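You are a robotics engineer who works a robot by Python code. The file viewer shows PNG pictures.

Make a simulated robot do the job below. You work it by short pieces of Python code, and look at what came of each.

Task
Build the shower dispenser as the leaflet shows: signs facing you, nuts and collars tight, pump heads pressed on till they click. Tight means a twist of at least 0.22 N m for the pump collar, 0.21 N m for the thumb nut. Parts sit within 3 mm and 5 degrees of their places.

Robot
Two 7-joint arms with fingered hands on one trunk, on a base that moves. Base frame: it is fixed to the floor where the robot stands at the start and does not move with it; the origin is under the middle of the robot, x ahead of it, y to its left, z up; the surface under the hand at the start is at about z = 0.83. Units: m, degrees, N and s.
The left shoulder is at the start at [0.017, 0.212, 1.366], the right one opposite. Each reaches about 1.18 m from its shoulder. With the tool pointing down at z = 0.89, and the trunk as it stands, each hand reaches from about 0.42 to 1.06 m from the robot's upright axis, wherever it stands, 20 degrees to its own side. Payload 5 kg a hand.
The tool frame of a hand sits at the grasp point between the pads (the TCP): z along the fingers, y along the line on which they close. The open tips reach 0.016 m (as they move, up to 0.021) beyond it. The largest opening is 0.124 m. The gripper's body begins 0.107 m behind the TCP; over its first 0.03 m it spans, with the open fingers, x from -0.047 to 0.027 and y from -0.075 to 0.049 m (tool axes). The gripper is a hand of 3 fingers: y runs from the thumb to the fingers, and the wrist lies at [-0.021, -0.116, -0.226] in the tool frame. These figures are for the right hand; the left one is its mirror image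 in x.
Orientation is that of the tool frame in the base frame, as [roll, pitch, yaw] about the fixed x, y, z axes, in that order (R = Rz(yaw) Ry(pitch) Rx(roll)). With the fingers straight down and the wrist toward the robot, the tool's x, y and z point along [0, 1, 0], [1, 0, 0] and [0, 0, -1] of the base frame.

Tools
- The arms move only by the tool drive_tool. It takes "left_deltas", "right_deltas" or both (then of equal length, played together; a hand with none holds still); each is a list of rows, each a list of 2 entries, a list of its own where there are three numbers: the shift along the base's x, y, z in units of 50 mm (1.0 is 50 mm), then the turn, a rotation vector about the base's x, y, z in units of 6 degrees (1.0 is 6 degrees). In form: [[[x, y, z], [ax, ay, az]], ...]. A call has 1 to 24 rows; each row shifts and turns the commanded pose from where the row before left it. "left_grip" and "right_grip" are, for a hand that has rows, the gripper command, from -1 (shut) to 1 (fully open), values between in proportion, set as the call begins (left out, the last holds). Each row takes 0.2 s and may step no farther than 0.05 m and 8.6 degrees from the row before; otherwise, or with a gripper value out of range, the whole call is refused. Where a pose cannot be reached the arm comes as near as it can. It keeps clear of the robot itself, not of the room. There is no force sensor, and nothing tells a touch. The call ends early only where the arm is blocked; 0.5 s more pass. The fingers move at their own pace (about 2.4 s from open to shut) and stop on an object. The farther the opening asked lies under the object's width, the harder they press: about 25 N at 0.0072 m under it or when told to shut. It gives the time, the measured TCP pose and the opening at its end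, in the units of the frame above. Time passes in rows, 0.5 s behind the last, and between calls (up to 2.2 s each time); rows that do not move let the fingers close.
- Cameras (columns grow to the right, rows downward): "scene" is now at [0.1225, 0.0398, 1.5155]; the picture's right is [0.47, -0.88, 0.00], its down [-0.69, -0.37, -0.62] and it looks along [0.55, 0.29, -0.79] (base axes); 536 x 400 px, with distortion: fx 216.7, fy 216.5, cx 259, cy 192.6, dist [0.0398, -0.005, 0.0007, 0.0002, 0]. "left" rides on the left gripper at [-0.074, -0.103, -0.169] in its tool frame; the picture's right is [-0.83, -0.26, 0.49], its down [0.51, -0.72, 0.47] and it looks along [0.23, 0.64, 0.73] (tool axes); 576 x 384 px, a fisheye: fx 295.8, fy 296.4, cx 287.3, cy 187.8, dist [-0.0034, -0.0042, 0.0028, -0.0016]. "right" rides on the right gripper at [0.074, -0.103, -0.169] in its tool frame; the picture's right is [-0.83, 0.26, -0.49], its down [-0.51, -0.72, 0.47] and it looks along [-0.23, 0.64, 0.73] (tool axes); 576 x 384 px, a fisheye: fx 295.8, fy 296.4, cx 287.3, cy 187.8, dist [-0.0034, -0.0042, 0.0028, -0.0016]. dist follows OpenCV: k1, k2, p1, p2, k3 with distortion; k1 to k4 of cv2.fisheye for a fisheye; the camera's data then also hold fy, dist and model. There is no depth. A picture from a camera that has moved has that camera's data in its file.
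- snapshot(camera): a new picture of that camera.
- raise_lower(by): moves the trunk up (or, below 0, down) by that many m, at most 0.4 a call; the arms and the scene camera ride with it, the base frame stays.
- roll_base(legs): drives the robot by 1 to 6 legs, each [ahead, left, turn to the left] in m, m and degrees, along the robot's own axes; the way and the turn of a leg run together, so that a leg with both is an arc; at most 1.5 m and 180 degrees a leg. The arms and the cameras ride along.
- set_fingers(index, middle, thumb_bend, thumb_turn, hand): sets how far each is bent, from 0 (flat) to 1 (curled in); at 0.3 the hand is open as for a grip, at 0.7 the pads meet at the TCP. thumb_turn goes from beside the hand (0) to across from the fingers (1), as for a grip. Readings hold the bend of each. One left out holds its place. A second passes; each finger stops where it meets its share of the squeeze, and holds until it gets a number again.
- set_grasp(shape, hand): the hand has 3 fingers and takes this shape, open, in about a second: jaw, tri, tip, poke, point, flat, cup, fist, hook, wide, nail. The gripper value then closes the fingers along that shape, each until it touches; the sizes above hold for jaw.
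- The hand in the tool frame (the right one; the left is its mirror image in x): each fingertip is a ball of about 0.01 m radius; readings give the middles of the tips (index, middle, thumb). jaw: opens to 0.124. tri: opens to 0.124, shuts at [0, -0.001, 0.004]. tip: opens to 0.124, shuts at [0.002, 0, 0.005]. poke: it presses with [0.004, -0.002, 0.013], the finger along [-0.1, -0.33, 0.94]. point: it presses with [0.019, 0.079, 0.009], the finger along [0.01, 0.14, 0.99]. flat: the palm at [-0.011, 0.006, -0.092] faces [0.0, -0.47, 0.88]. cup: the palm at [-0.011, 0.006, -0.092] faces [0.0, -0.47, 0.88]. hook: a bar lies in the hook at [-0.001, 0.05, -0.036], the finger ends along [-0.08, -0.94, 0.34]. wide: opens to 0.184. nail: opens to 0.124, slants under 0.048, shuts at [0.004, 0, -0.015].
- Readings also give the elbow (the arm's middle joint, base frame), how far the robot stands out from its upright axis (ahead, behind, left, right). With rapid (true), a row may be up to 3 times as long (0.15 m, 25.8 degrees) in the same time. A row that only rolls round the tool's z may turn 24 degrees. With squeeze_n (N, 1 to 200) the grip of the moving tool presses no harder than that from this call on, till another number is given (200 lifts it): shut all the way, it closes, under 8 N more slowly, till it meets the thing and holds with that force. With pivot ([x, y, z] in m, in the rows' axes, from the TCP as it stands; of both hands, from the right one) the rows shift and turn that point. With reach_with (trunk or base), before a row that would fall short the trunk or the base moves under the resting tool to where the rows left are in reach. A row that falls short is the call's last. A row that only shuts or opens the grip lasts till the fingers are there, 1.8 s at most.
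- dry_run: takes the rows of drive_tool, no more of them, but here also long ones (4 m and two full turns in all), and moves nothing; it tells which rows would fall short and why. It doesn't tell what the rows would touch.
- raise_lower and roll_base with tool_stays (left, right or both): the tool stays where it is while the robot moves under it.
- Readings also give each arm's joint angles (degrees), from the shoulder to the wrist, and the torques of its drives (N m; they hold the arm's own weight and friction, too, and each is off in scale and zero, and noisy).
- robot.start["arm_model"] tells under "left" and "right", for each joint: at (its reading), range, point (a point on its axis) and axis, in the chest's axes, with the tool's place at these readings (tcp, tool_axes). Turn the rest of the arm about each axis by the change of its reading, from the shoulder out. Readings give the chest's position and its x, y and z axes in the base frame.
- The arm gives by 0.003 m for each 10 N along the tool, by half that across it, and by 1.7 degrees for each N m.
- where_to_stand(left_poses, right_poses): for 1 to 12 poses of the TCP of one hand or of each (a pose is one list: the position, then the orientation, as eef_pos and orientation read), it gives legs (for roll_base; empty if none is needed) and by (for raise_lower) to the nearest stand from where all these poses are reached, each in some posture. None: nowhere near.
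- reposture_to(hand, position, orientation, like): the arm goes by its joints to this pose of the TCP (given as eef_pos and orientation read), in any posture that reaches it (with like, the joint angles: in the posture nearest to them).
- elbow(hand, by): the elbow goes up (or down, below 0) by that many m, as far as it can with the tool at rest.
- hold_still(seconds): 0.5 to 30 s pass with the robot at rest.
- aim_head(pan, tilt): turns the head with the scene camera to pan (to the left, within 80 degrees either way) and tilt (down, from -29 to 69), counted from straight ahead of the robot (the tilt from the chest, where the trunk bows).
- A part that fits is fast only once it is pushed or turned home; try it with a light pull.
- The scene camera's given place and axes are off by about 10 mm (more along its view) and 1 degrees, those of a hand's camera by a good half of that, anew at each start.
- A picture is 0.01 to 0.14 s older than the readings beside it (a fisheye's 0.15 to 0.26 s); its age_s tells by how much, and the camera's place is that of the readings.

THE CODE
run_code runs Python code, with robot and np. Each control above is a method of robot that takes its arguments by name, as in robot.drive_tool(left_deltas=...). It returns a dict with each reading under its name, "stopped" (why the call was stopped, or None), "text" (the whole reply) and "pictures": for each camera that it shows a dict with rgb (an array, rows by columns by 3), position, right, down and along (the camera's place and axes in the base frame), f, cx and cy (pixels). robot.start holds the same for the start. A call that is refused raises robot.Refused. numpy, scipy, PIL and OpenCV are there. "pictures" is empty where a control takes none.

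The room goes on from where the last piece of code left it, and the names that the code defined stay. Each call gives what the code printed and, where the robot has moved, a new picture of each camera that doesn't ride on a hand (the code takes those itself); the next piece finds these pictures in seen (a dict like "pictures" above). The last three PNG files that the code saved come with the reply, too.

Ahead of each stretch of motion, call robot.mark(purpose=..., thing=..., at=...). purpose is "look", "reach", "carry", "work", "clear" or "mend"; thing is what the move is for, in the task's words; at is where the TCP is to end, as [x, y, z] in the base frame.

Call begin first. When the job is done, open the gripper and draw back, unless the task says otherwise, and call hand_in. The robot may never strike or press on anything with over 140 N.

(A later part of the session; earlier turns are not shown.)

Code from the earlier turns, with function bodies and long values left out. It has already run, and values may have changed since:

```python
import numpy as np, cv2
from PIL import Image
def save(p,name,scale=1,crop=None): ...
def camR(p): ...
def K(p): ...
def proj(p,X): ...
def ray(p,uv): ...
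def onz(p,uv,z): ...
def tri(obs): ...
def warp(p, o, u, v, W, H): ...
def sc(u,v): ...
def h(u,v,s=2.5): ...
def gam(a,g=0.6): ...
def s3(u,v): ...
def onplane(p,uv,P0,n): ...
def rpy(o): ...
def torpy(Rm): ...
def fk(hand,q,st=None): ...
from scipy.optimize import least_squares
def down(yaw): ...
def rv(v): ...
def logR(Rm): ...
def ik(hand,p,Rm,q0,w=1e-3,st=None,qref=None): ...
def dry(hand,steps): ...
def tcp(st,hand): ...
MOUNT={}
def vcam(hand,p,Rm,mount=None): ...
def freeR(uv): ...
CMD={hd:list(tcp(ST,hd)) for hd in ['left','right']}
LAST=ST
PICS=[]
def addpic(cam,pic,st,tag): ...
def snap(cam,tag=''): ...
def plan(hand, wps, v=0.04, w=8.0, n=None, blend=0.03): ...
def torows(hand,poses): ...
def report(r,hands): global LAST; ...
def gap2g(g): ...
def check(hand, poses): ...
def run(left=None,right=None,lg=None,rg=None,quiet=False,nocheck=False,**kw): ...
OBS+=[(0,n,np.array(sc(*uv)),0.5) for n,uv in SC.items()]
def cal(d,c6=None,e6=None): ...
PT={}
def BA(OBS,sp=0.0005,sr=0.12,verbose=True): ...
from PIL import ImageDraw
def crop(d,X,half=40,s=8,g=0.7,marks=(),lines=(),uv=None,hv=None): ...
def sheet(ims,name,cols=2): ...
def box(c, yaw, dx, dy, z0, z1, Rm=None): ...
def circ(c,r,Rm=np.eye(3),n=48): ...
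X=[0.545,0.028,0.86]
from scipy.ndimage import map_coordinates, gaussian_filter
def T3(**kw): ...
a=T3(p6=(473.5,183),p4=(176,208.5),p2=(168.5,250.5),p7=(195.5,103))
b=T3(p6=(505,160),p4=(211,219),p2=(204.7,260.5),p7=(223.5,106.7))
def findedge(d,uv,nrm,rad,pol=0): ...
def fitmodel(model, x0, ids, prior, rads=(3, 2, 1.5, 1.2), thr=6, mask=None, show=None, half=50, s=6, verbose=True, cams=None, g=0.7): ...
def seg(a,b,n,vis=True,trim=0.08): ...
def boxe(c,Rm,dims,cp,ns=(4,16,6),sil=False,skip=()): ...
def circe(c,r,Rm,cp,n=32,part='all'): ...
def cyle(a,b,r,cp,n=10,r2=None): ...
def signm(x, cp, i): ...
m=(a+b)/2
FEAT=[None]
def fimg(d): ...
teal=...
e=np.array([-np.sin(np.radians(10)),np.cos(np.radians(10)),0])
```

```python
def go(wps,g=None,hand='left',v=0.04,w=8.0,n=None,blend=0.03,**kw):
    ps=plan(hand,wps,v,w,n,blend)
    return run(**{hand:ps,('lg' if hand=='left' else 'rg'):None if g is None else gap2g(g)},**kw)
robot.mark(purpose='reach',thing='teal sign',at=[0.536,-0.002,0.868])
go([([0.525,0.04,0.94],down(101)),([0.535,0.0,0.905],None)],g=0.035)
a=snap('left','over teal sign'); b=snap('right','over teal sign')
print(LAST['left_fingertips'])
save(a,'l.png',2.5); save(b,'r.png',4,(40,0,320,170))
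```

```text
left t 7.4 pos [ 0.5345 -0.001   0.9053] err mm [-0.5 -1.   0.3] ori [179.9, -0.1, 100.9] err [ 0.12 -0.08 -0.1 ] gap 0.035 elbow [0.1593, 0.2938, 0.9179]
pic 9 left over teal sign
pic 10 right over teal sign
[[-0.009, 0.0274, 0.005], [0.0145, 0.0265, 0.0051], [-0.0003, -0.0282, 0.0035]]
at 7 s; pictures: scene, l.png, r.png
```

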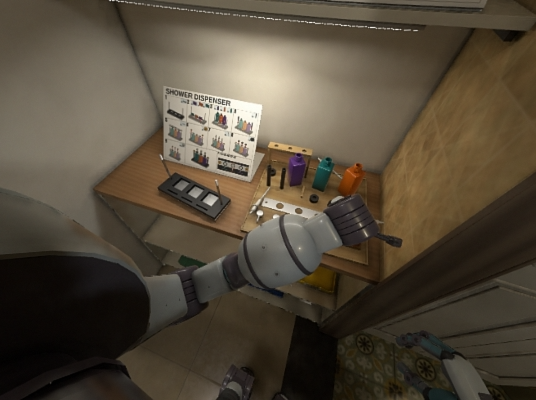

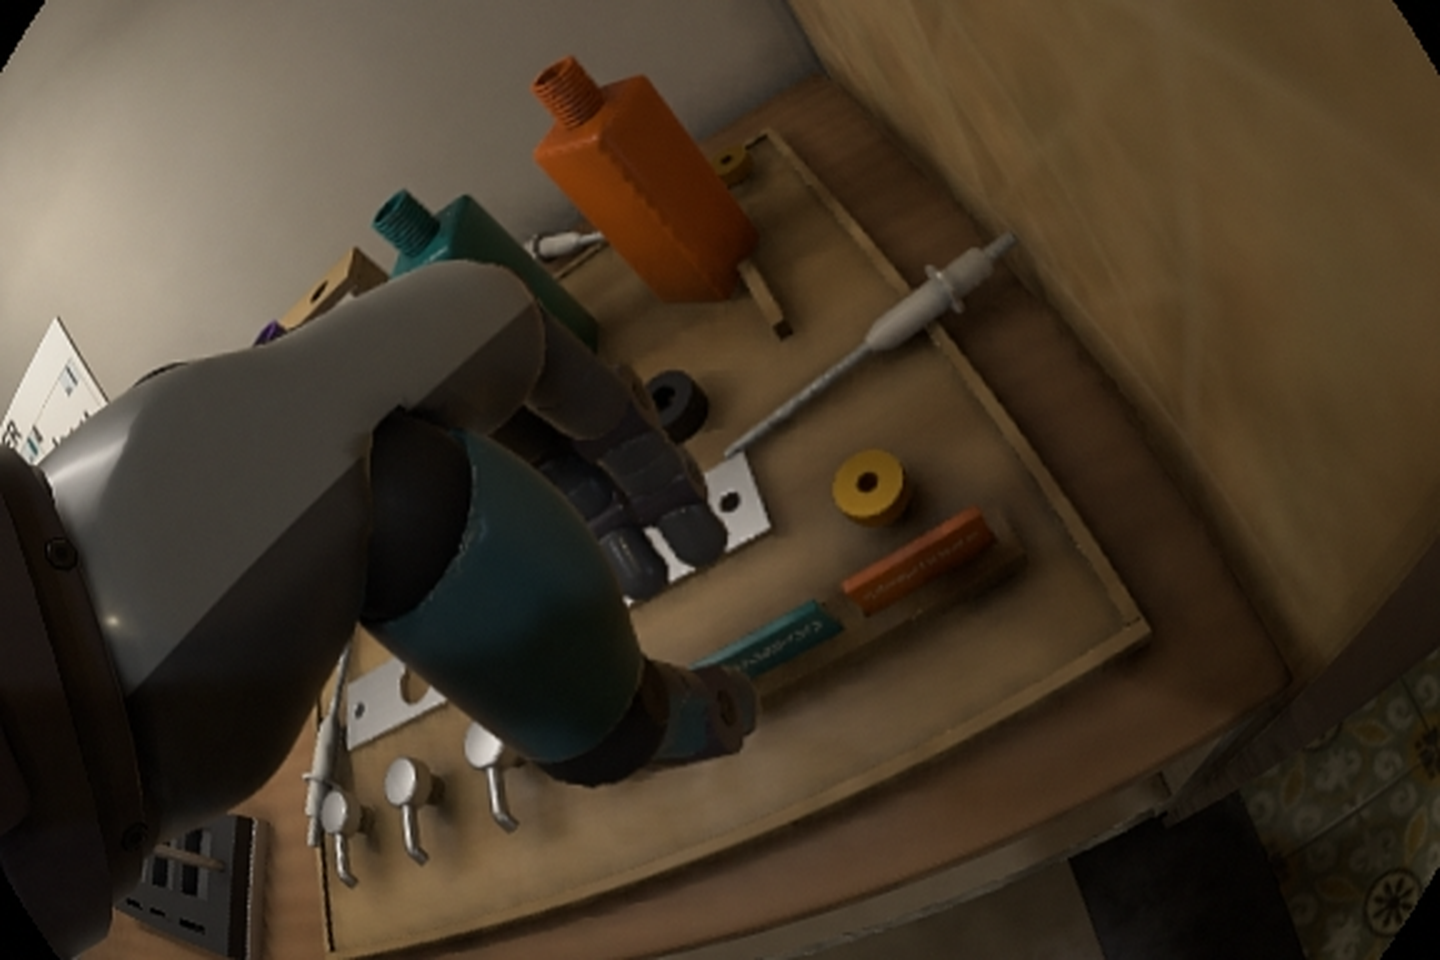

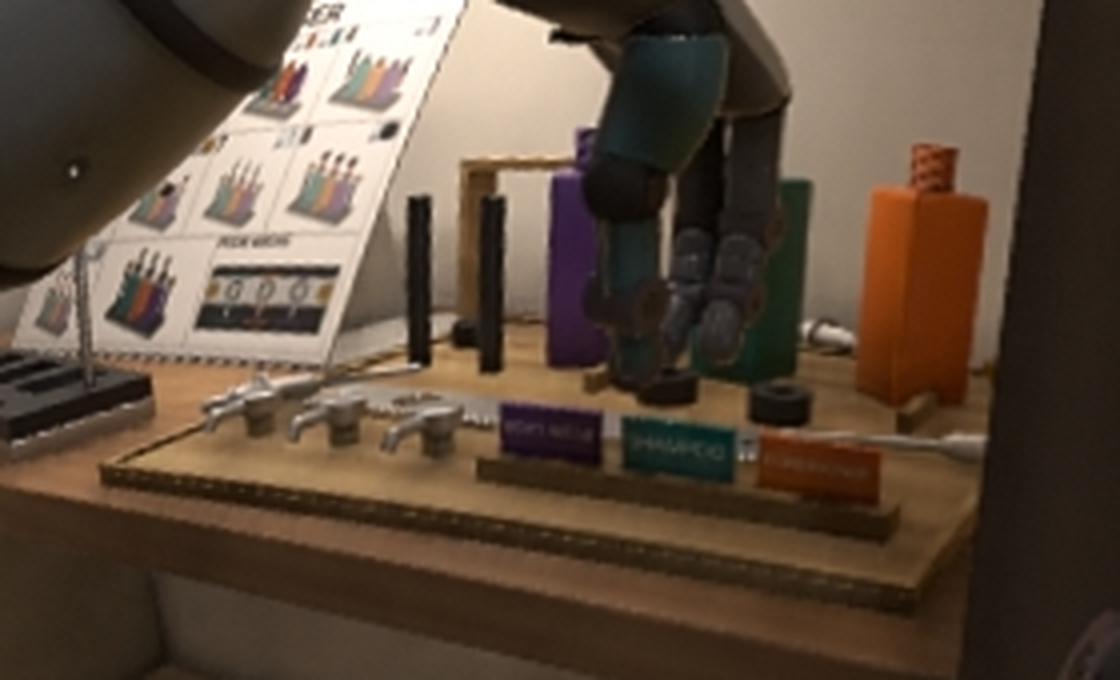

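```python
def addobs(i,sig=0.4,conv=h,**kw):
    for n,uv in kw.items(): OBS.append((i,n,np.array(conv(*uv)),sig))
addobs(9,holeR=(730,501),holeL=(359,710),nut=(867,482),head2=(401,781),head1=(336,812),orange=(552,75),teal=(390,207),lTR=(57,317),r3=(318,291))
BA(OBS,verbose=False)
def ballring(c,r,cp):
    d=cp-c; d/=np.linalg.norm(d); a=np.cross(d,[0,0,1.]); a/=np.linalg.norm(a); b=np.cross(d,a)
    return circ(c,r,np.array([a,b,d]).T)
def tips(d,hand='left'):
    p,Rm=tcp(d['st'],hand); return p+np.array(d['st'][hand+'_fingertips'])@Rm.T
ims=[]
for i,hf,s in ((9,50,7),(10,25,14),(6,50,7),(7,25,14)):
    d=PICS[i]; tp=tips(d); ims.append(crop(d,tp.mean(0),hf,s,g=0.5,lines=[ballring(t,0.01,cal(d)['position']) for t in tp],marks=tp))
sheet(ims,'a.png')
```

```text
scene [-0.0016  0.0004  0.0127  0.5966 -0.552  -0.0482] sd [0.005  0.0062 0.0038 0.4438 0.3346 0.2162]
left [ 0.0029  0.0038 -0.0053 -0.0473 -0.1772 -0.1507] sd [0.0027 0.0036 0.0028 0.2774 0.1455 0.1441]
right [ 0.0011 -0.0041 -0.0007  0.152  -0.1937  0.9786] sd [0.0033 0.0033 0.0029 0.2389 0.2475 0.1707]
0 rms 0.19 [ 0.      0.     -0.      0.0088 -0.0046  0.0053] []
1 rms 0.25 [-0.0001 -0.0003  0.0003 -0.0575 -0.0319  0.0608] []
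2 rms 0.2 [-0.0004 -0.0001  0.0002  0.0464  0.1068  0.0192] []
3 rms 0.22 [ 0.0001  0.0004 -0.0004  0.067   0.0072  0.0245] []
4 rms 0.3 [ 0.0003  0.0002 -0.0002  0.     -0.0463  0.0512] []
6 rms 0.28 [-0.0001  0.0001  0.0001  0.0292 -0.0003 -0.042 ] []
7 rms 0.11 [ 0.0001 -0.0001  0.      0.0187 -0.0108 -0.1149] []
9 rms 0.18 [ 0.     -0.0003  0.0001 -0.0408  0.0204 -0.0336] []
at 7 s; pictures: a.png
```

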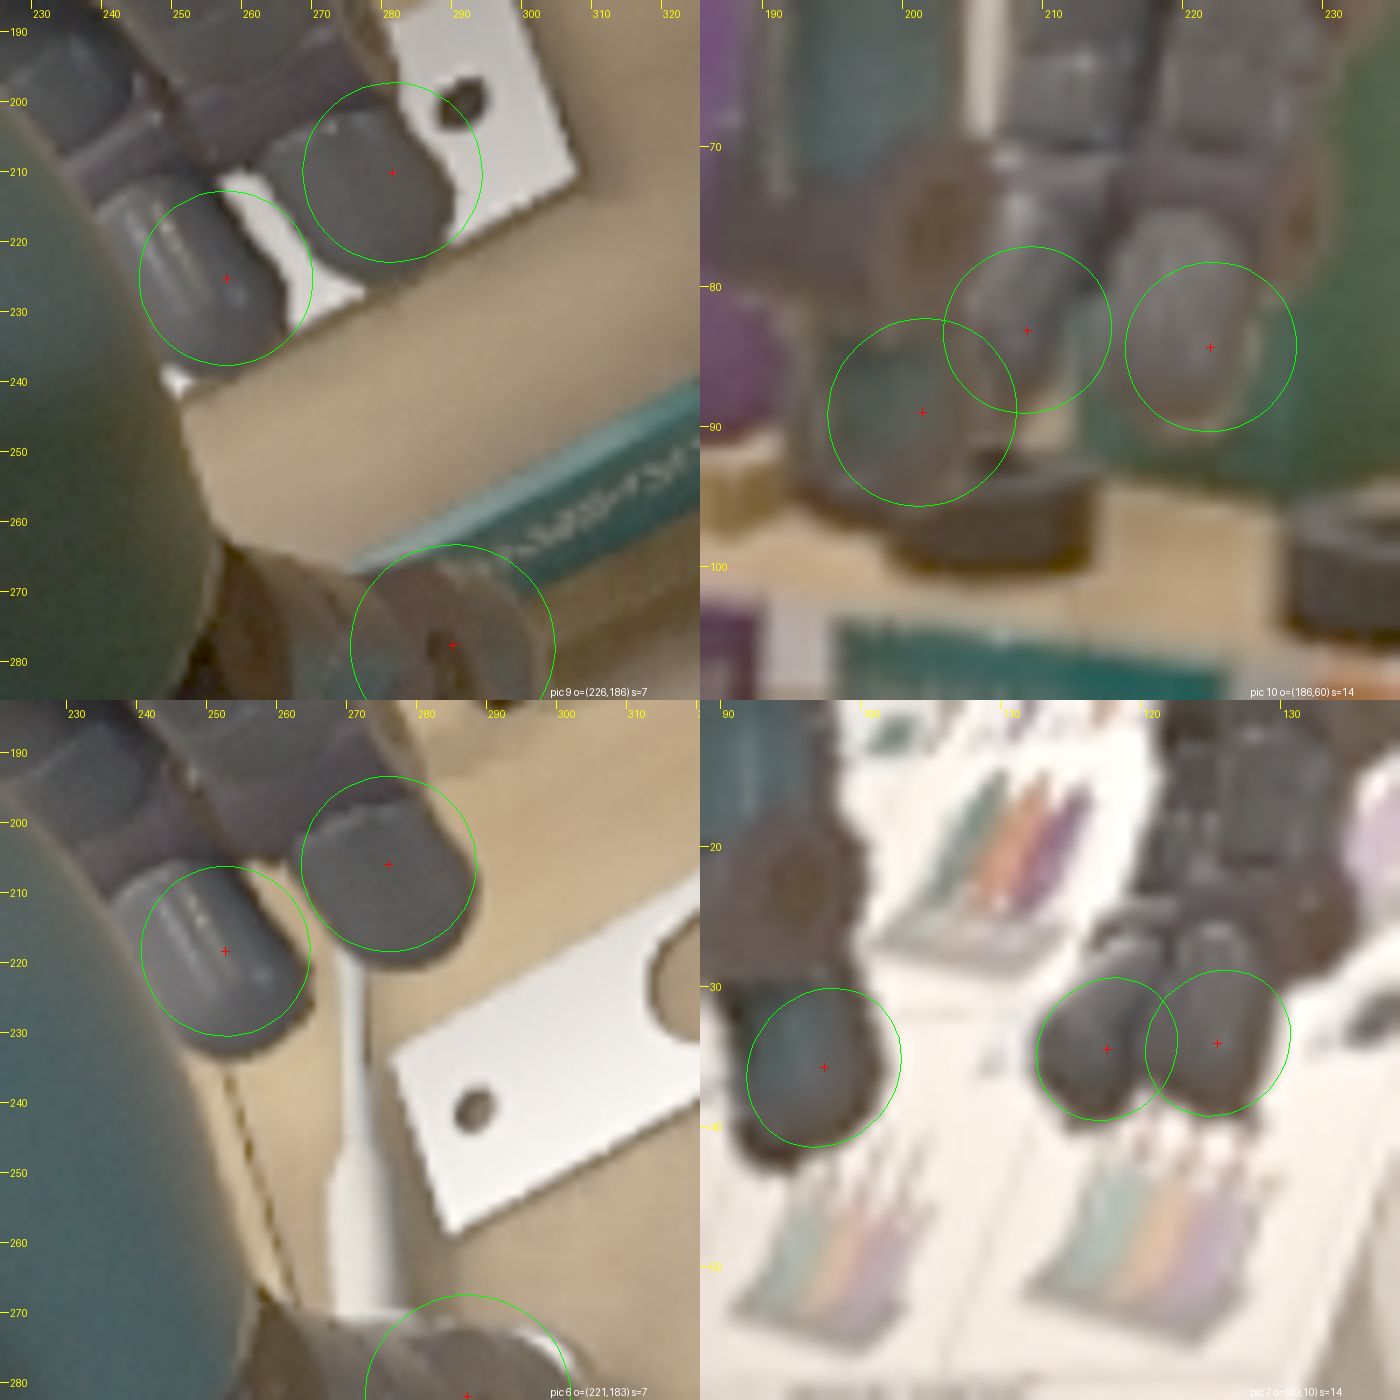

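```python
NOM={'left':(np.array([-0.074,-0.103,-0.169]),MOUNT['left'][1]),'right':(np.array([0.074,-0.103,-0.169]),MOUNT['right'][1])}
def ctcp(d):
    t,M=NOM[d['cam']]; U,_,Vt=np.linalg.svd(camR(d)); Rm=U@Vt@M.T; U,_,Vt=np.linalg.svd(Rm); Rm=U@Vt
    return d['position']-Rm@t,Rm
for d in PICS:
    if d['cam']=='left':
        p,Rm=ctcp(d); print(d['id'],p,torpy(Rm),d['st']['left_eef_pos'],d['st']['left_orientation'])
FEAT[0]='teal'
teal=fitmodel(signm,[0.536,-0.002,0.87,11,2,0.049,0.005,0.021],[6,4,2,7,9],[.003,.003,.003,3,1,.003,.0005,.003],show='a.png',half=45,s=6,mask=lambda i,uv,X:(uv[:,0]>300)|(i!=9))
FEAT[0]=None
```

```text
1 [0.5775 0.4619 1.0581] [180.   0.  90.] [0.5784, 0.4633, 1.0583] [180.0, 0.0, 90.0]
3 [0.5493 0.4019 1.0574] [179.9352   0.0938  91.6126] [0.5511, 0.4043, 1.0558] [-180.0, 0.1, 91.5]
6 [0.4892 0.1973 0.9904] [179.9847   0.1969  98.7025] [0.49, 0.1998, 0.9899] [179.9, 0.3, 98.7]
9 [ 0.5355 -0.0002  0.905 ] [179.9084  -0.2342 100.87  ] [0.5345, -0.001, 0.9053] [179.9, -0.1, 100.9]
fit [ 0.5364 -0.0012  0.8687 11.2253  4.7435  0.0469  0.0044  0.0191] 
 sd [0.0003 0.0001 0.0002 0.2692 1.793  0.0003 0.0006 0.0003] n [46, 48, 47, 48, 29] med px 0.18
at 7 s; pictures: a.png
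```

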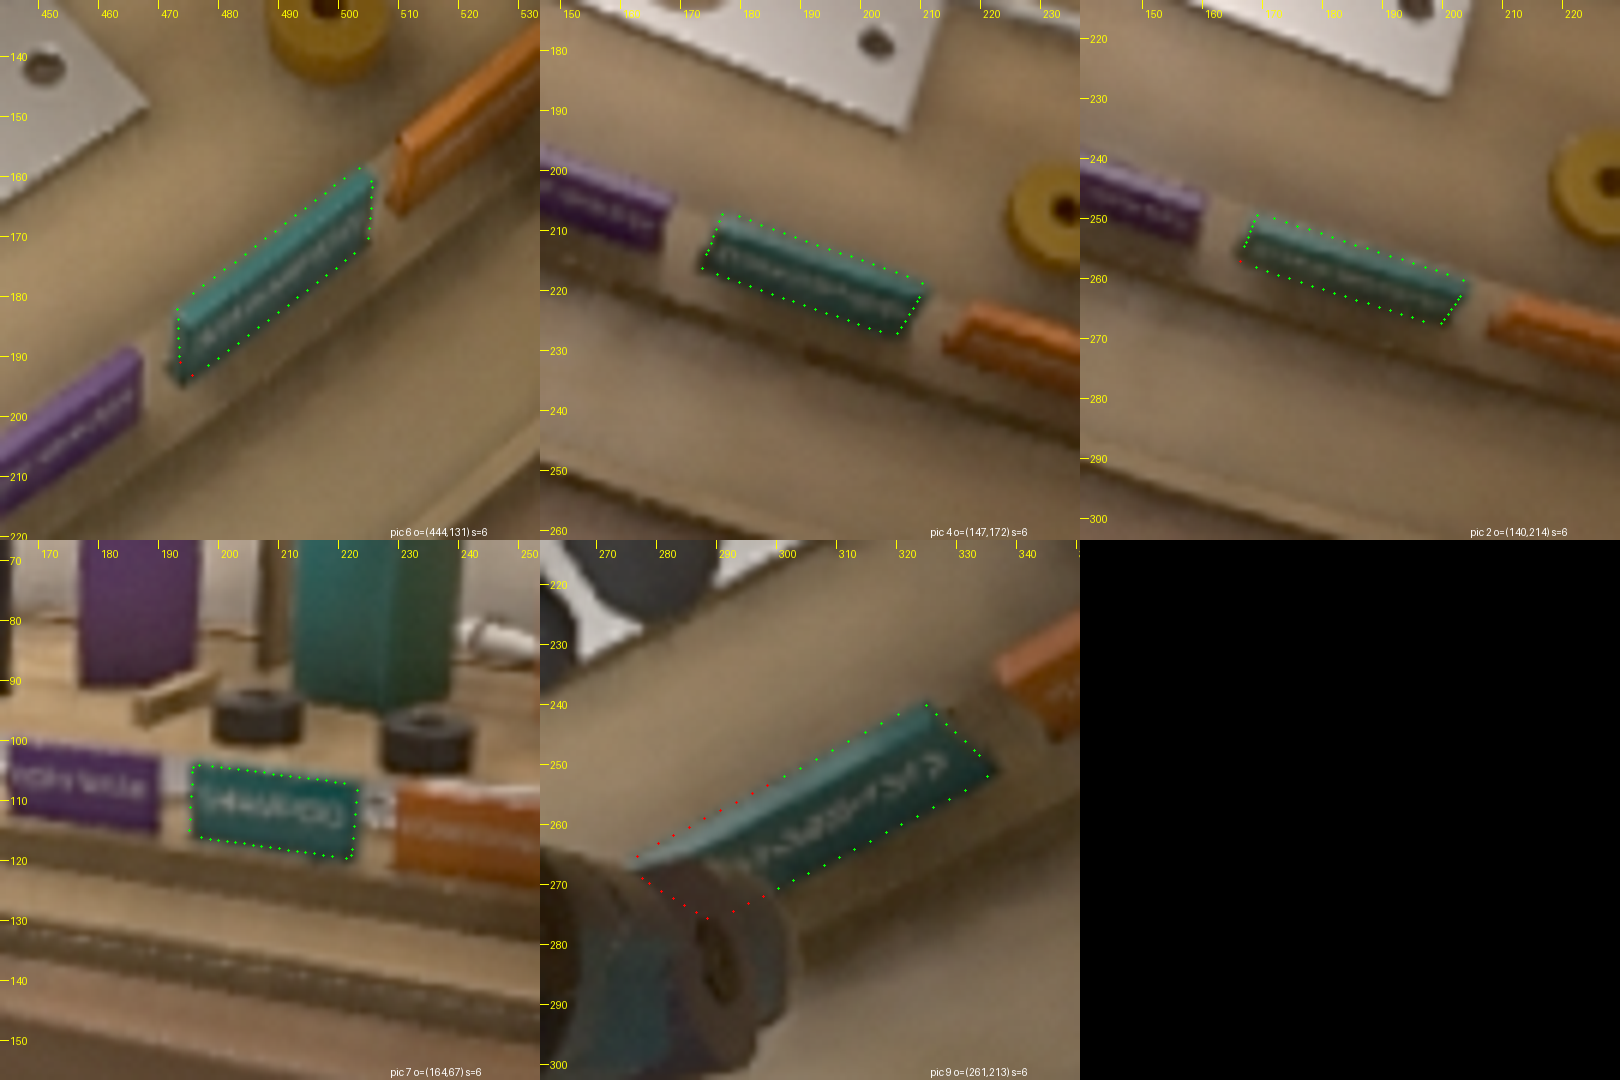

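```python
def hold(hand='left',n=1): return [tuple(CMD[hand])]*n
def grip(g,sq=None,hand='left',n=1):
    kw={} if sq is None else {'squeeze_n':sq}
    r=run(**{hand:hold(hand,n),('lg' if hand=='left' else 'rg'):-1 if g<=0 else gap2g(g)},nocheck=True,**kw)
    print('tips',r[hand+'_fingertips'],'bend',r[hand+'_bend']); return r
go([([0.5358,-0.001,0.867],None)],v=0.02,blend=0.01)
grip(0,15)
a=snap('left','teal gripped'); b=snap('right','teal gripped')
def rep(d): 
    p,Rm=ctcp(d); print('cam-tcp',p,'-cmd mm',((p-CMD[d['cam']][0])*1000).round(1),logR(Rm@CMD[d['cam']][1].T).round(2))
rep(a)
sheet([crop(a,CMD['left'][0],55,7,g=0.55),crop(b,CMD['left'][0],32,12,g=0.55)],'a.png')
```

```text
left t 8.5 pos [ 0.5366 -0.0008  0.867 ] err mm [0.8 0.2 0. ] ori [179.9, 0.0, 100.9] err [ 0.02 -0.1  -0.1 ] gap 0.035 elbow [0.1466, 0.3003, 0.9133]
left t 10.7 pos [ 0.537  -0.001   0.8672] err mm [1.2 0.  0.2] ori [179.9, 0.0, 100.9] err [ 0.02 -0.1  -0.1 ] gap 0.0012 elbow [0.1466, 0.2999, 0.9114]
tips [[-0.0078, 0.0085, 0.0052], [0.0151, 0.0095, 0.0041], [0.0005, -0.0114, 0.0032]] bend [0.7, 0.7, 0.69, 1.0]
pic 11 left teal gripped
pic 12 right teal gripped
cam-tcp [ 0.537  -0.0023  0.8665] -cmd mm [ 1.2 -1.3 -0.5] [ 0.07 -0.05 -0.07]
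at 11 s; pictures: scene, a.png
```

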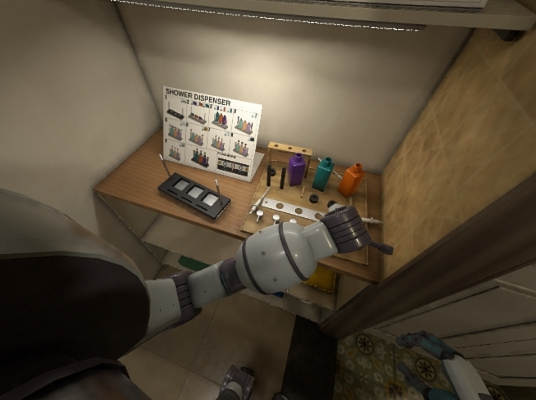

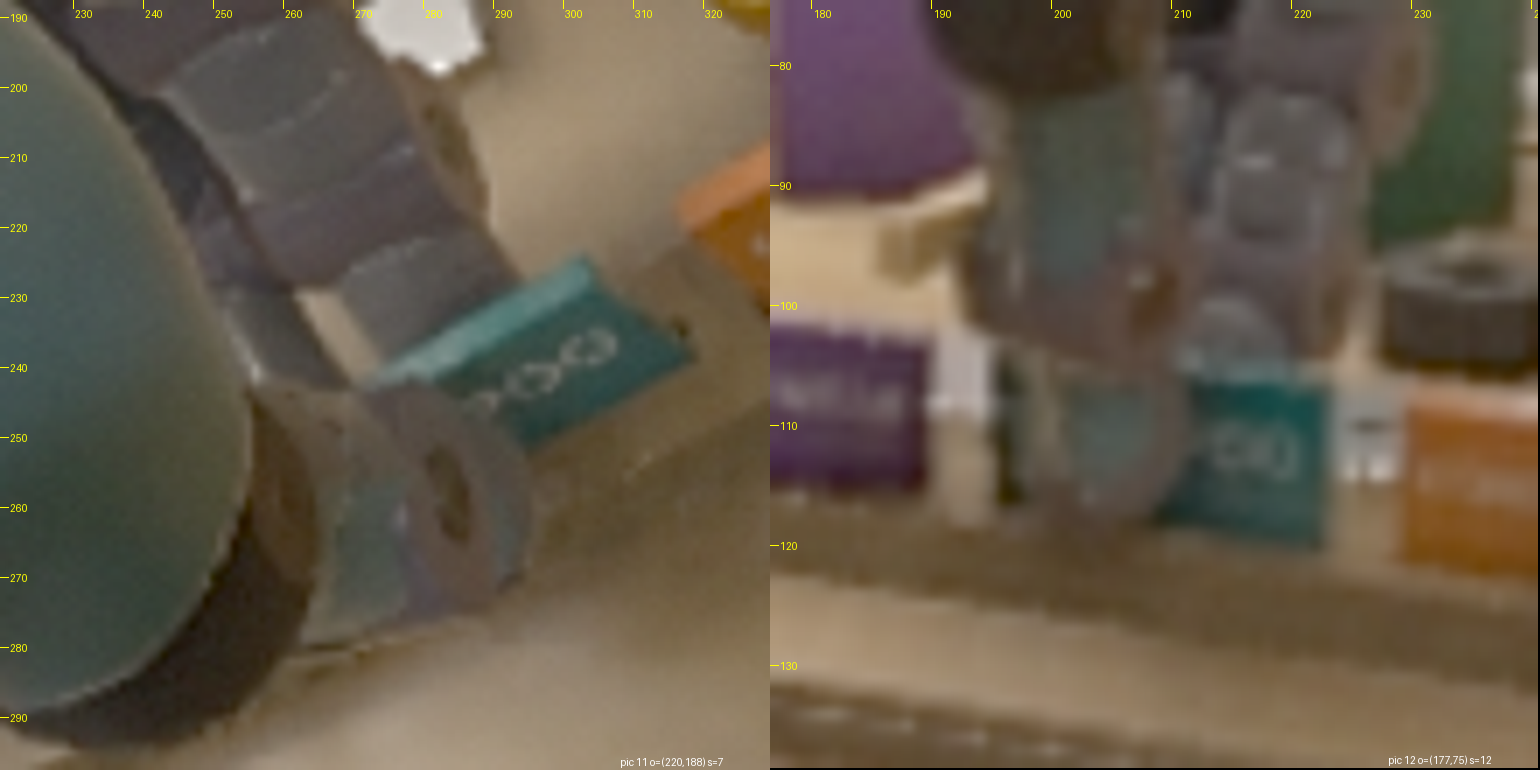

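```python
c=snap('scene','base free')
def topview(d,x1,y1,z,res,W,H,yaw=0,g=0.6):
    Rz=rv([0,0,yaw]); im=Image.fromarray(gam(warp(cal(d),[x1,y1,z],Rz@[0,-res,0],Rz@[-res,0,0],W,H),g)); return im
sheet([topview(PICS[i],0.55,0.70,0.852,0.00045,780,360) for i in (13,6,3,1,7,9)],'a.png')
for n in ['bBL','bBR','bFL','rodL','rodR']: print(n,PT[n])
```

```text
pic 13 scene base free
bBL [0.5176 0.6568 0.8571]
bBR [0.5087 0.3809 0.8488]
bFL [0.4221 0.6598 0.8568]
rodL [0.4819 0.6448 0.9851]
rodR [0.4722 0.3955 0.9846]
at 11 s; pictures: a.png
```

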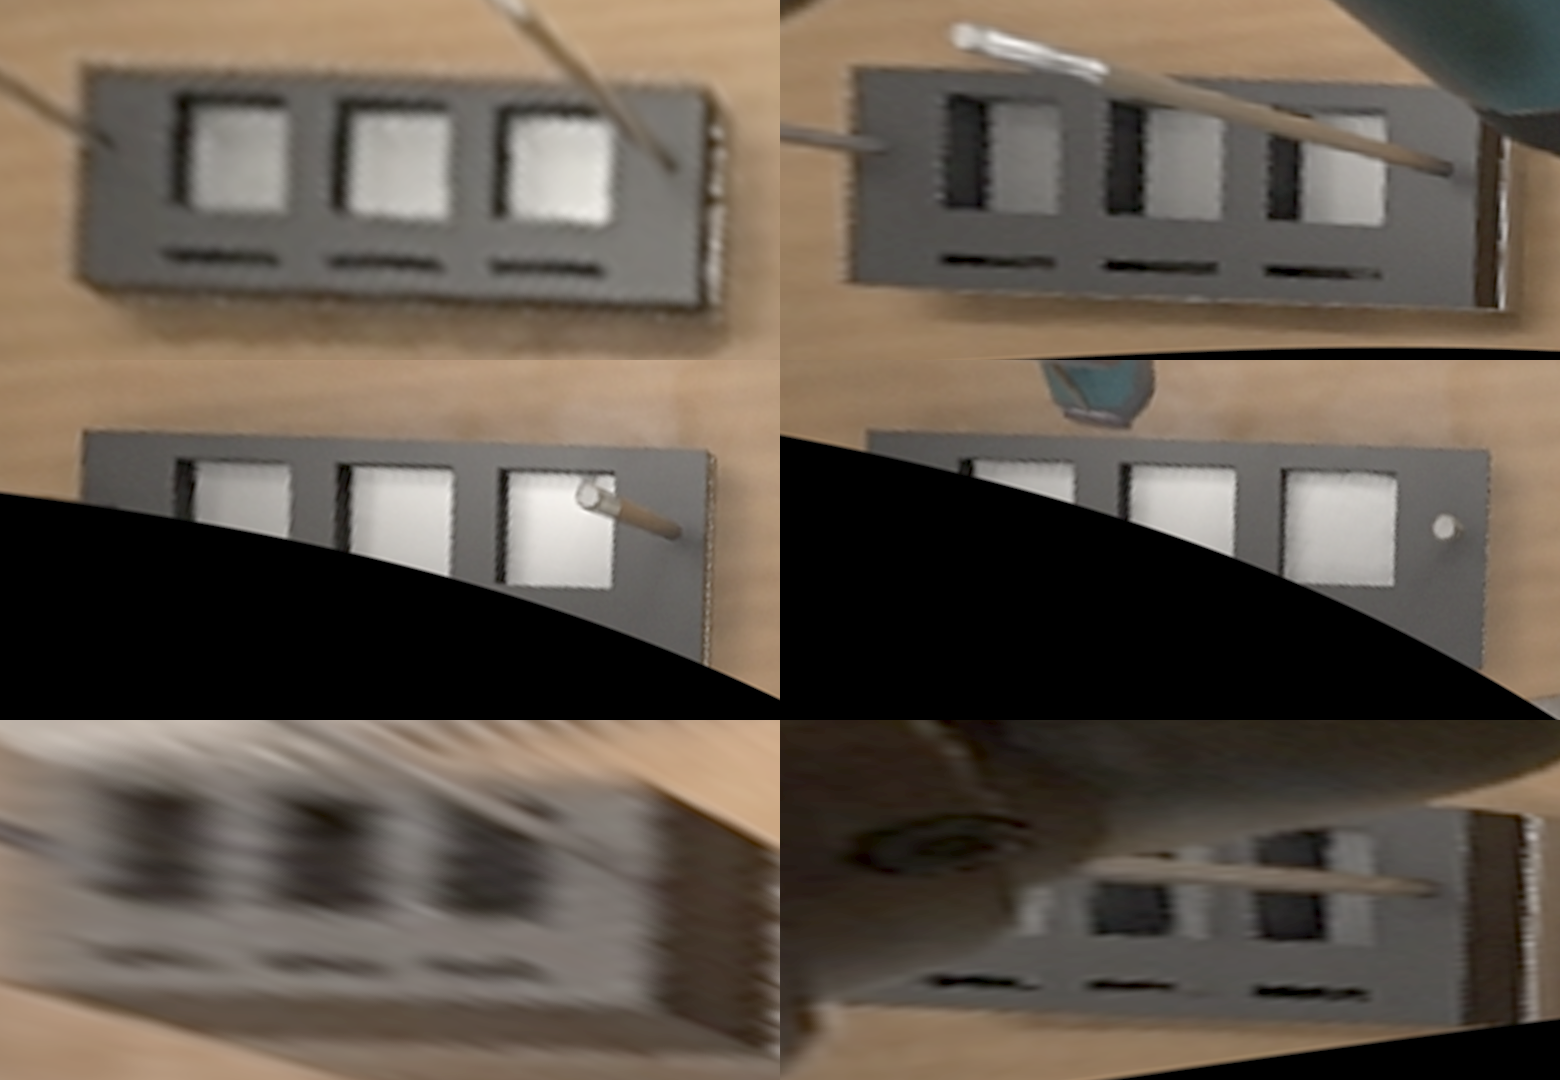

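```python
def rect(c,Rm,dx,dy,n=(6,6),vis=(1,1,1,1),trim=0.12):
    V=lambda a,b:np.array(c)+Rm@np.array([a*dx/2,b*dy/2,0])
    # order: front(-x), back(+x), right(-y), left(+y)
    return [seg(V(-1,-1),V(-1,1),n[1],bool(vis[0]),trim),seg(V(1,-1),V(1,1),n[1],bool(vis[1]),trim),seg(V(-1,-1),V(1,-1),n[0],bool(vis[2]),trim),seg(V(-1,1),V(1,1),n[0],bool(vis[3]),trim)]
def basem(x,cp,i):
    # 0x 1y 2z 3yaw 4len 5wid 6 outline dx 7 pocket 8 pitch 9 slot dx 10 slot len 11 slot wid
    Rm=rv([0,0,x[3]]); c=np.array(x[:3]); L=rect(c+Rm@[x[6],0,0],Rm,x[5],x[4],(10,30),trim=0.04)
    for k in (-1,0,1):
        L+=rect(c+Rm@[0,k*x[8],0],Rm,x[7],x[7],(8,8))
        L+=rect(c+Rm@[x[9],k*x[8],0],Rm,x[11],x[10],(1,10),vis=(1,1,i not in(6,13,9,3,1),i not in(6,13,9,3,1)),trim=0.15) if False else rect(c+Rm@[x[9],k*x[8],0],Rm,x[11],x[10],(3,10),vis=(1,1,i>13,i>13),trim=0.2)
    return L
B=fitmodel(basem,[0.477,0.520,0.857,-2.1,0.279,0.096,-0.009,0.051,0.0722,-0.044,0.051,0.006],[1,3,6,13],[.003,.003,.003,1,.003,.003,.003,.002,.001,.003,.001,.001],show='a.png',half=(110,60),s=3,thr=4)
Bf=lambda dx,dy,z=None: np.array([B[0],B[1],B[2] if z is None else z])+rv([0,0,B[3]])@np.array([dx,dy,0])
print([Bf(B[9],k*B[8]) for k in (1,0,-1)])
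```

```text
fit [ 0.4757  0.5195  0.858  -1.9624  0.2778  0.0988 -0.0115  0.0497  0.0719 -0.0465  0.051   0.0055] 
 sd [0.0001 0.0002 0.0002 0.0459 0.0004 0.0003 0.0002 0.0002 0.0002 0.0001 0.001  0.0002] n [94, 103, 223, 225] med px 0.21
[array([0.4317, 0.5929, 0.858 ]), array([0.4292, 0.5211, 0.858 ]), array([0.4268, 0.4492, 0.858 ])]
at 11 s; pictures: a.png
```

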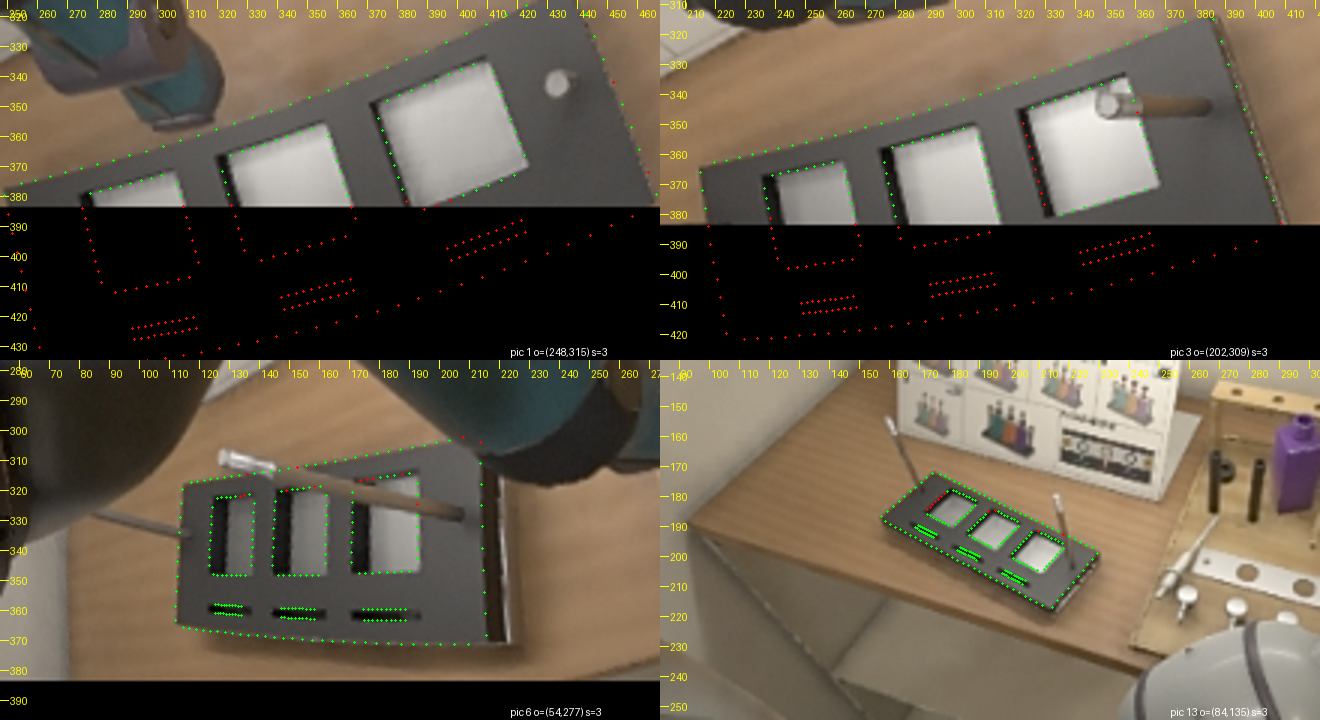

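```python
robot.mark(purpose='carry',thing='teal sign',at=[0.432,0.593,0.877])
p=CMD['left'][0]
ps=plan('left',[(p+[0,0,0.018],None)],v=0.009,blend=0.001)
def chain(hand,*parts):
    keep=list(CMD[hand]); out=[]
    try:
        for wps,kw in parts:
            ps=plan(hand,wps,**kw); out+=ps; CMD[hand]=list(ps[-1])
    finally: CMD[hand]=keep
    return out
ps=chain('left',([(p+[0,0,0.02],None)],dict(v=0.01,blend=0.001)),([(p+[-0.01,0.01,0.07],None),([0.40,0.30,0.95],down(92)),([0.395,0.45,0.945],down(88)),([0.425,0.585,0.925],None),([0.4317,0.593,0.90],None)],dict(v=0.045)))
print(len(ps)); run(ps)
a=snap('left','teal hover'); b=snap('right','teal hover'); rep(a)
save(a,'l.png',2.5); sheet([crop(a,CMD['left'][0],55,7,g=0.55),crop(b,CMD['left'][0],32,12,g=0.55)],'a.png')
```

```text
20
Traceback (most recent call last):
  File "code23", line 13, in <module>
    print(len(ps)); run(ps)
                    ~~~^^^^
  File "code11", line 14, in run
    if not ok: raise RuntimeError(k+': '+t)
               ^^^^^^^^^^^^^^^^^^^^^^^^^^^^
RuntimeError: left: left hand would fall short: row 11, 12 (row 11: joint 4 at its end (1 is at the shoulder); short by 0.023 m and 1.0 degrees; another posture of the arm reaches the last pose; with reach_with the robot looks for a place from which the rows are in reach)
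at 11 s; pictures: scene
```

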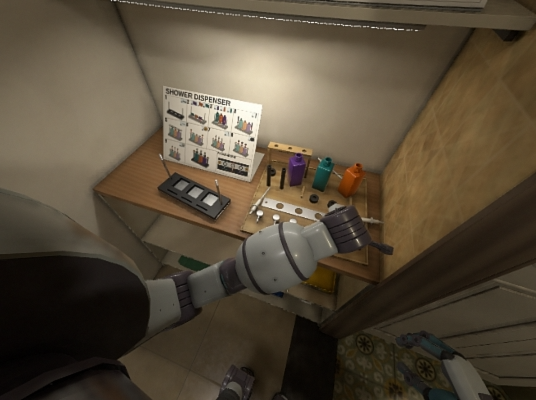

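```python
ps=chain('left',([(p+[0,0,0.02],None)],dict(v=0.01,blend=0.001)),([(p+[-0.01,0.02,0.055],None),([0.455,0.22,0.92],down(94)),([0.405,0.36,0.92],down(88)),([0.405,0.45,0.92],None),([0.425,0.575,0.915],None),([0.4317,0.593,0.90],None)],dict(v=0.045)))
print(len(ps)); run(ps)
a=snap('left','teal hover'); b=snap('right','teal hover'); rep(a)
save(a,'l.png',2.5); sheet([crop(a,CMD['left'][0],55,7,g=0.55),crop(b,CMD['left'][0],32,12,g=0.55)],'a.png')
```

```text
19
left t 15.0 pos [0.4318 0.5931 0.8999] err mm [ 0.1  0.1 -0.1] ori [-179.8, 0.3, 88.0] err [-0.29  0.21 -0.  ] gap 0.0019 elbow [-0.1205, 0.6344, 1.1915]
pic 14 left teal hover
pic 15 right teal hover
cam-tcp [0.4319 0.5903 0.8997] -cmd mm [ 0.2 -2.7 -0.3] [-0.23  0.1  -0.01]
at 15 s; pictures: scene, l.png, a.png
```

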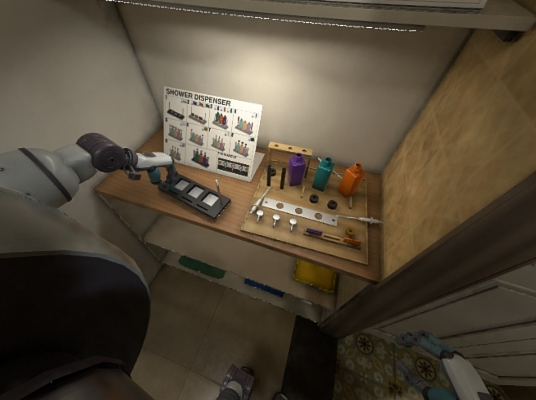

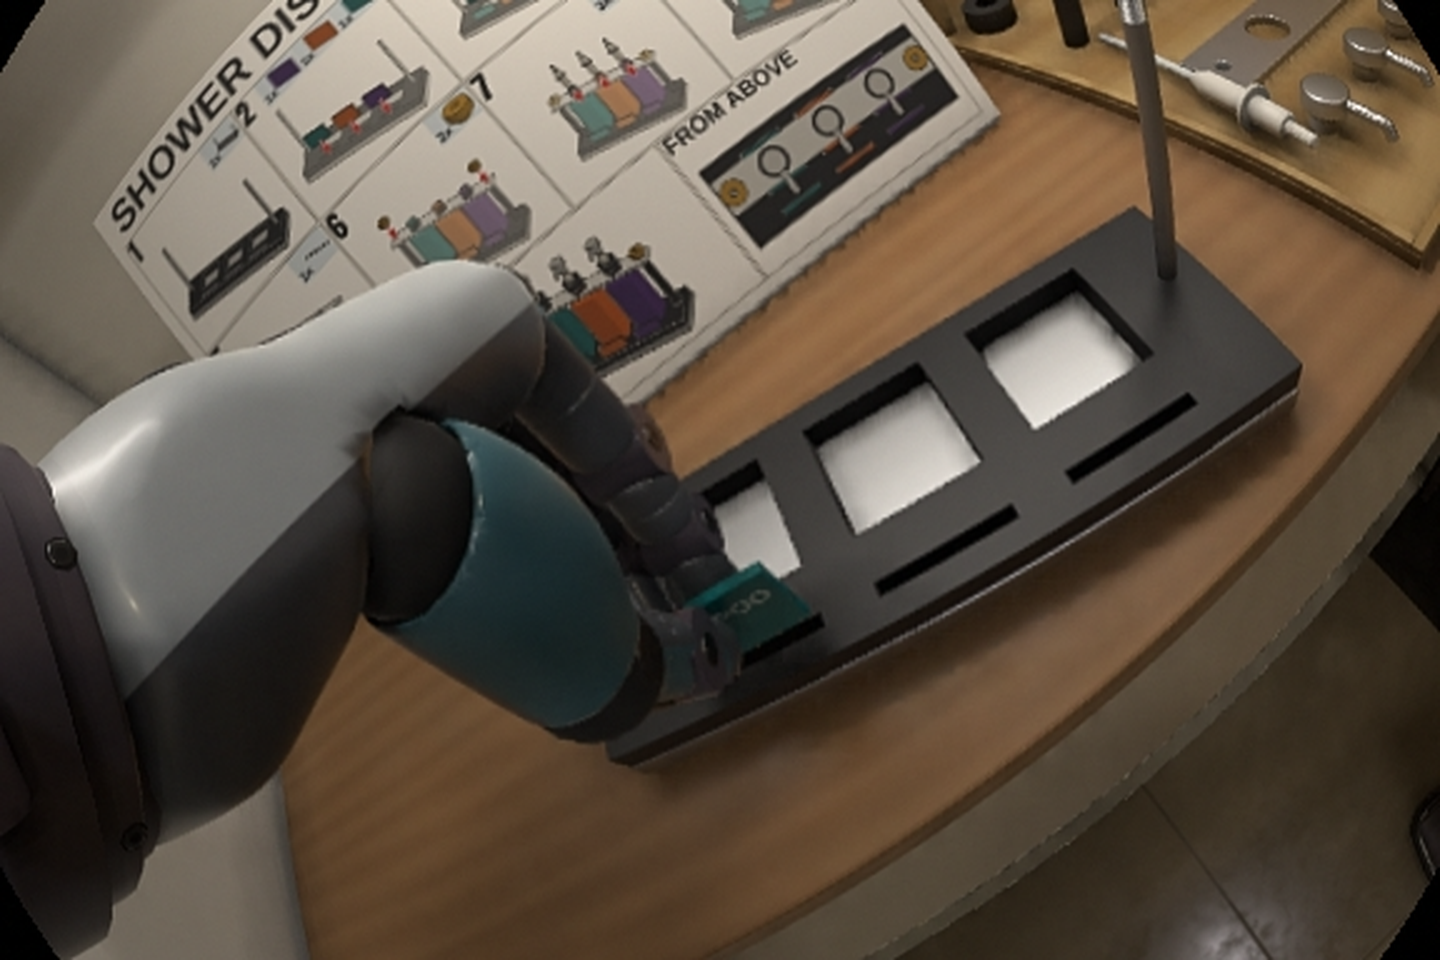

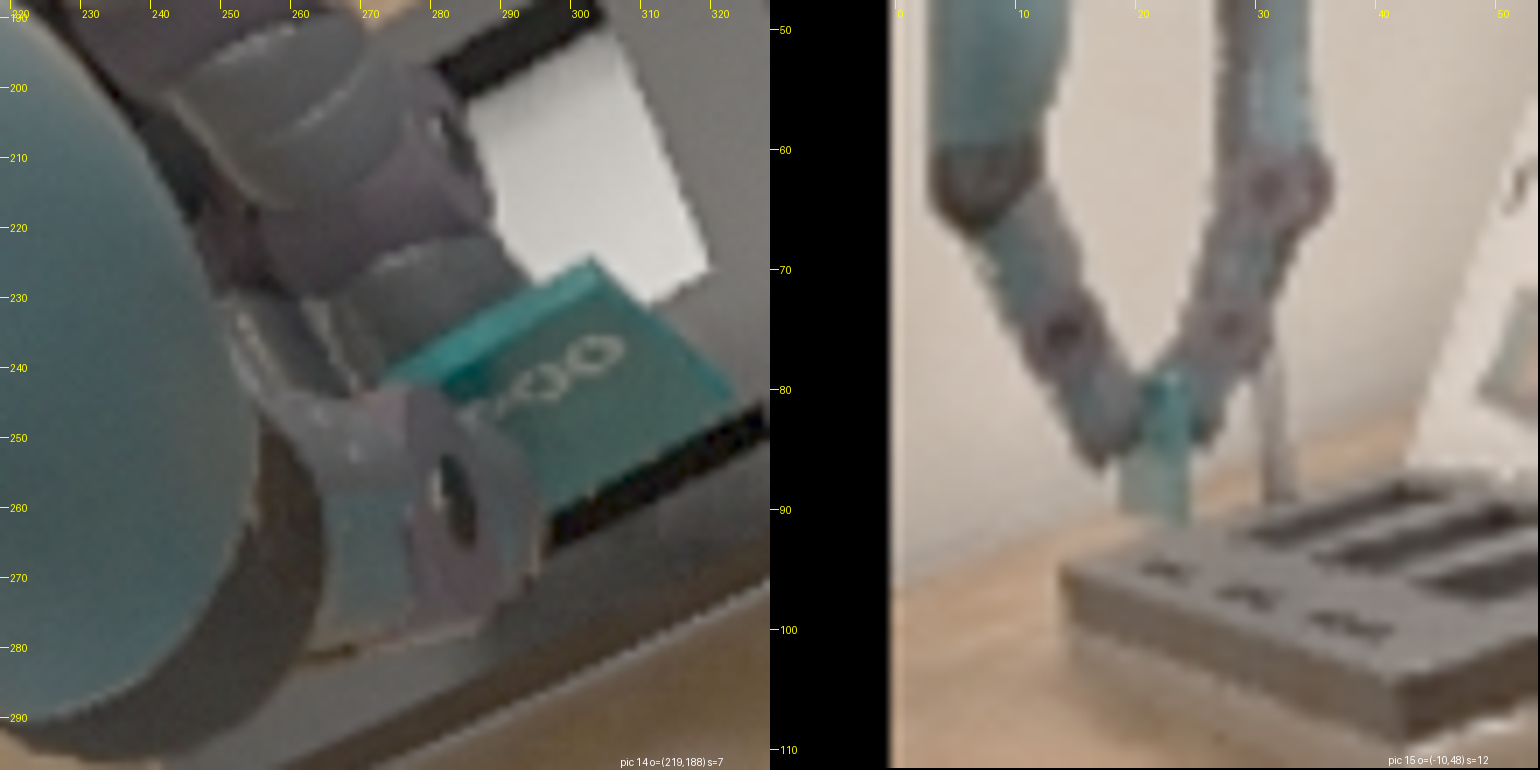

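```python
r=robot.snapshot(camera='left'); print(r['text']); print(r.keys()); print(r['pictures']['left']['position'],PICS[14]['position'], np.abs(r['pictures']['left']['rgb'].astype(int)-PICS[14]['rgb']).mean())
print(PICS[14]['st']['left_eef_pos'])
for d in PICS:
    if d['cam']=='left':
        p,Rm=ctcp(d); pf,Rf,_,_=fk('left',d['st']['left_joint angles'],d['st']); print(d['id'],p,d['st']['left_eef_pos'],pf,torpy(Rm).round(2),d['st']['left_orientation'],torpy(Rf).round(2),d['st']['robot x, y, heading'],d['st']['chest position'])
```

```text
taken
dict_keys(['stopped', 'text', 'taken', 'pictures'])
[0.3267 0.5206 1.0692] [0.3267 0.5206 1.0692] 2.139457043306327
[0.4318, 0.5931, 0.8999]
1 [0.5775 0.4619 1.0581] [0.5784, 0.4633, 1.0583] [0.5779 0.4618 1.0589] [180.   0.  90.] [180.0, 0.0, 90.0] [179.94   0.08  90.03] [0.0006, -0.0014, 0.0] [-0.0033, -0.0004, 1.3701]
3 [0.5493 0.4019 1.0574] [0.5511, 0.4043, 1.0558] [0.5495 0.4037 1.0561] [179.94   0.09  91.61] [-180.0, 0.1, 91.5] [-179.98    0.05   91.62] [0.0006, -0.0014, 0.0] [-0.0032, -0.0002, 1.3701]
6 [0.4892 0.1973 0.9904] [0.49, 0.1998, 0.9899] [0.489  0.1986 0.9905] [179.98   0.2   98.7 ] [179.9, 0.3, 98.7] [-179.95    0.12   98.71] [0.0006, -0.0014, 0.0] [-0.0035, -0.0005, 1.3702]
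9 [ 0.5355 -0.0002  0.905 ] [0.5345, -0.001, 0.9053] [ 0.5346 -0.0007  0.9059] [179.91  -0.23 100.87] [179.9, -0.1, 100.9] [179.89  -0.09 100.94] [0.0006, -0.0014, 0.0] [-0.0036, -0.0003, 1.3703]
11 [ 0.537  -0.0023  0.8665] [0.537, -0.001, 0.8672] [ 0.5363 -0.0022  0.8673] [179.94  -0.06 100.93] [179.9, 0.0, 100.9] [179.85   0.02 100.89] [0.0006, -0.0014, 0.0] [-0.0031, -0.0004, 1.37]
14 [0.4319 0.5903 0.8997] [0.4318, 0.5931, 0.8999] [0.4324 0.593  0.9009] [-179.91    0.23   87.99] [-179.8, 0.3, 88.0] [-180.      0.16   88.04] [0.0006, -0.0014, 0.0] [-0.0047, -0.0005, 1.3713]
at 15 s; pictures: none, as the robot has not moved
```

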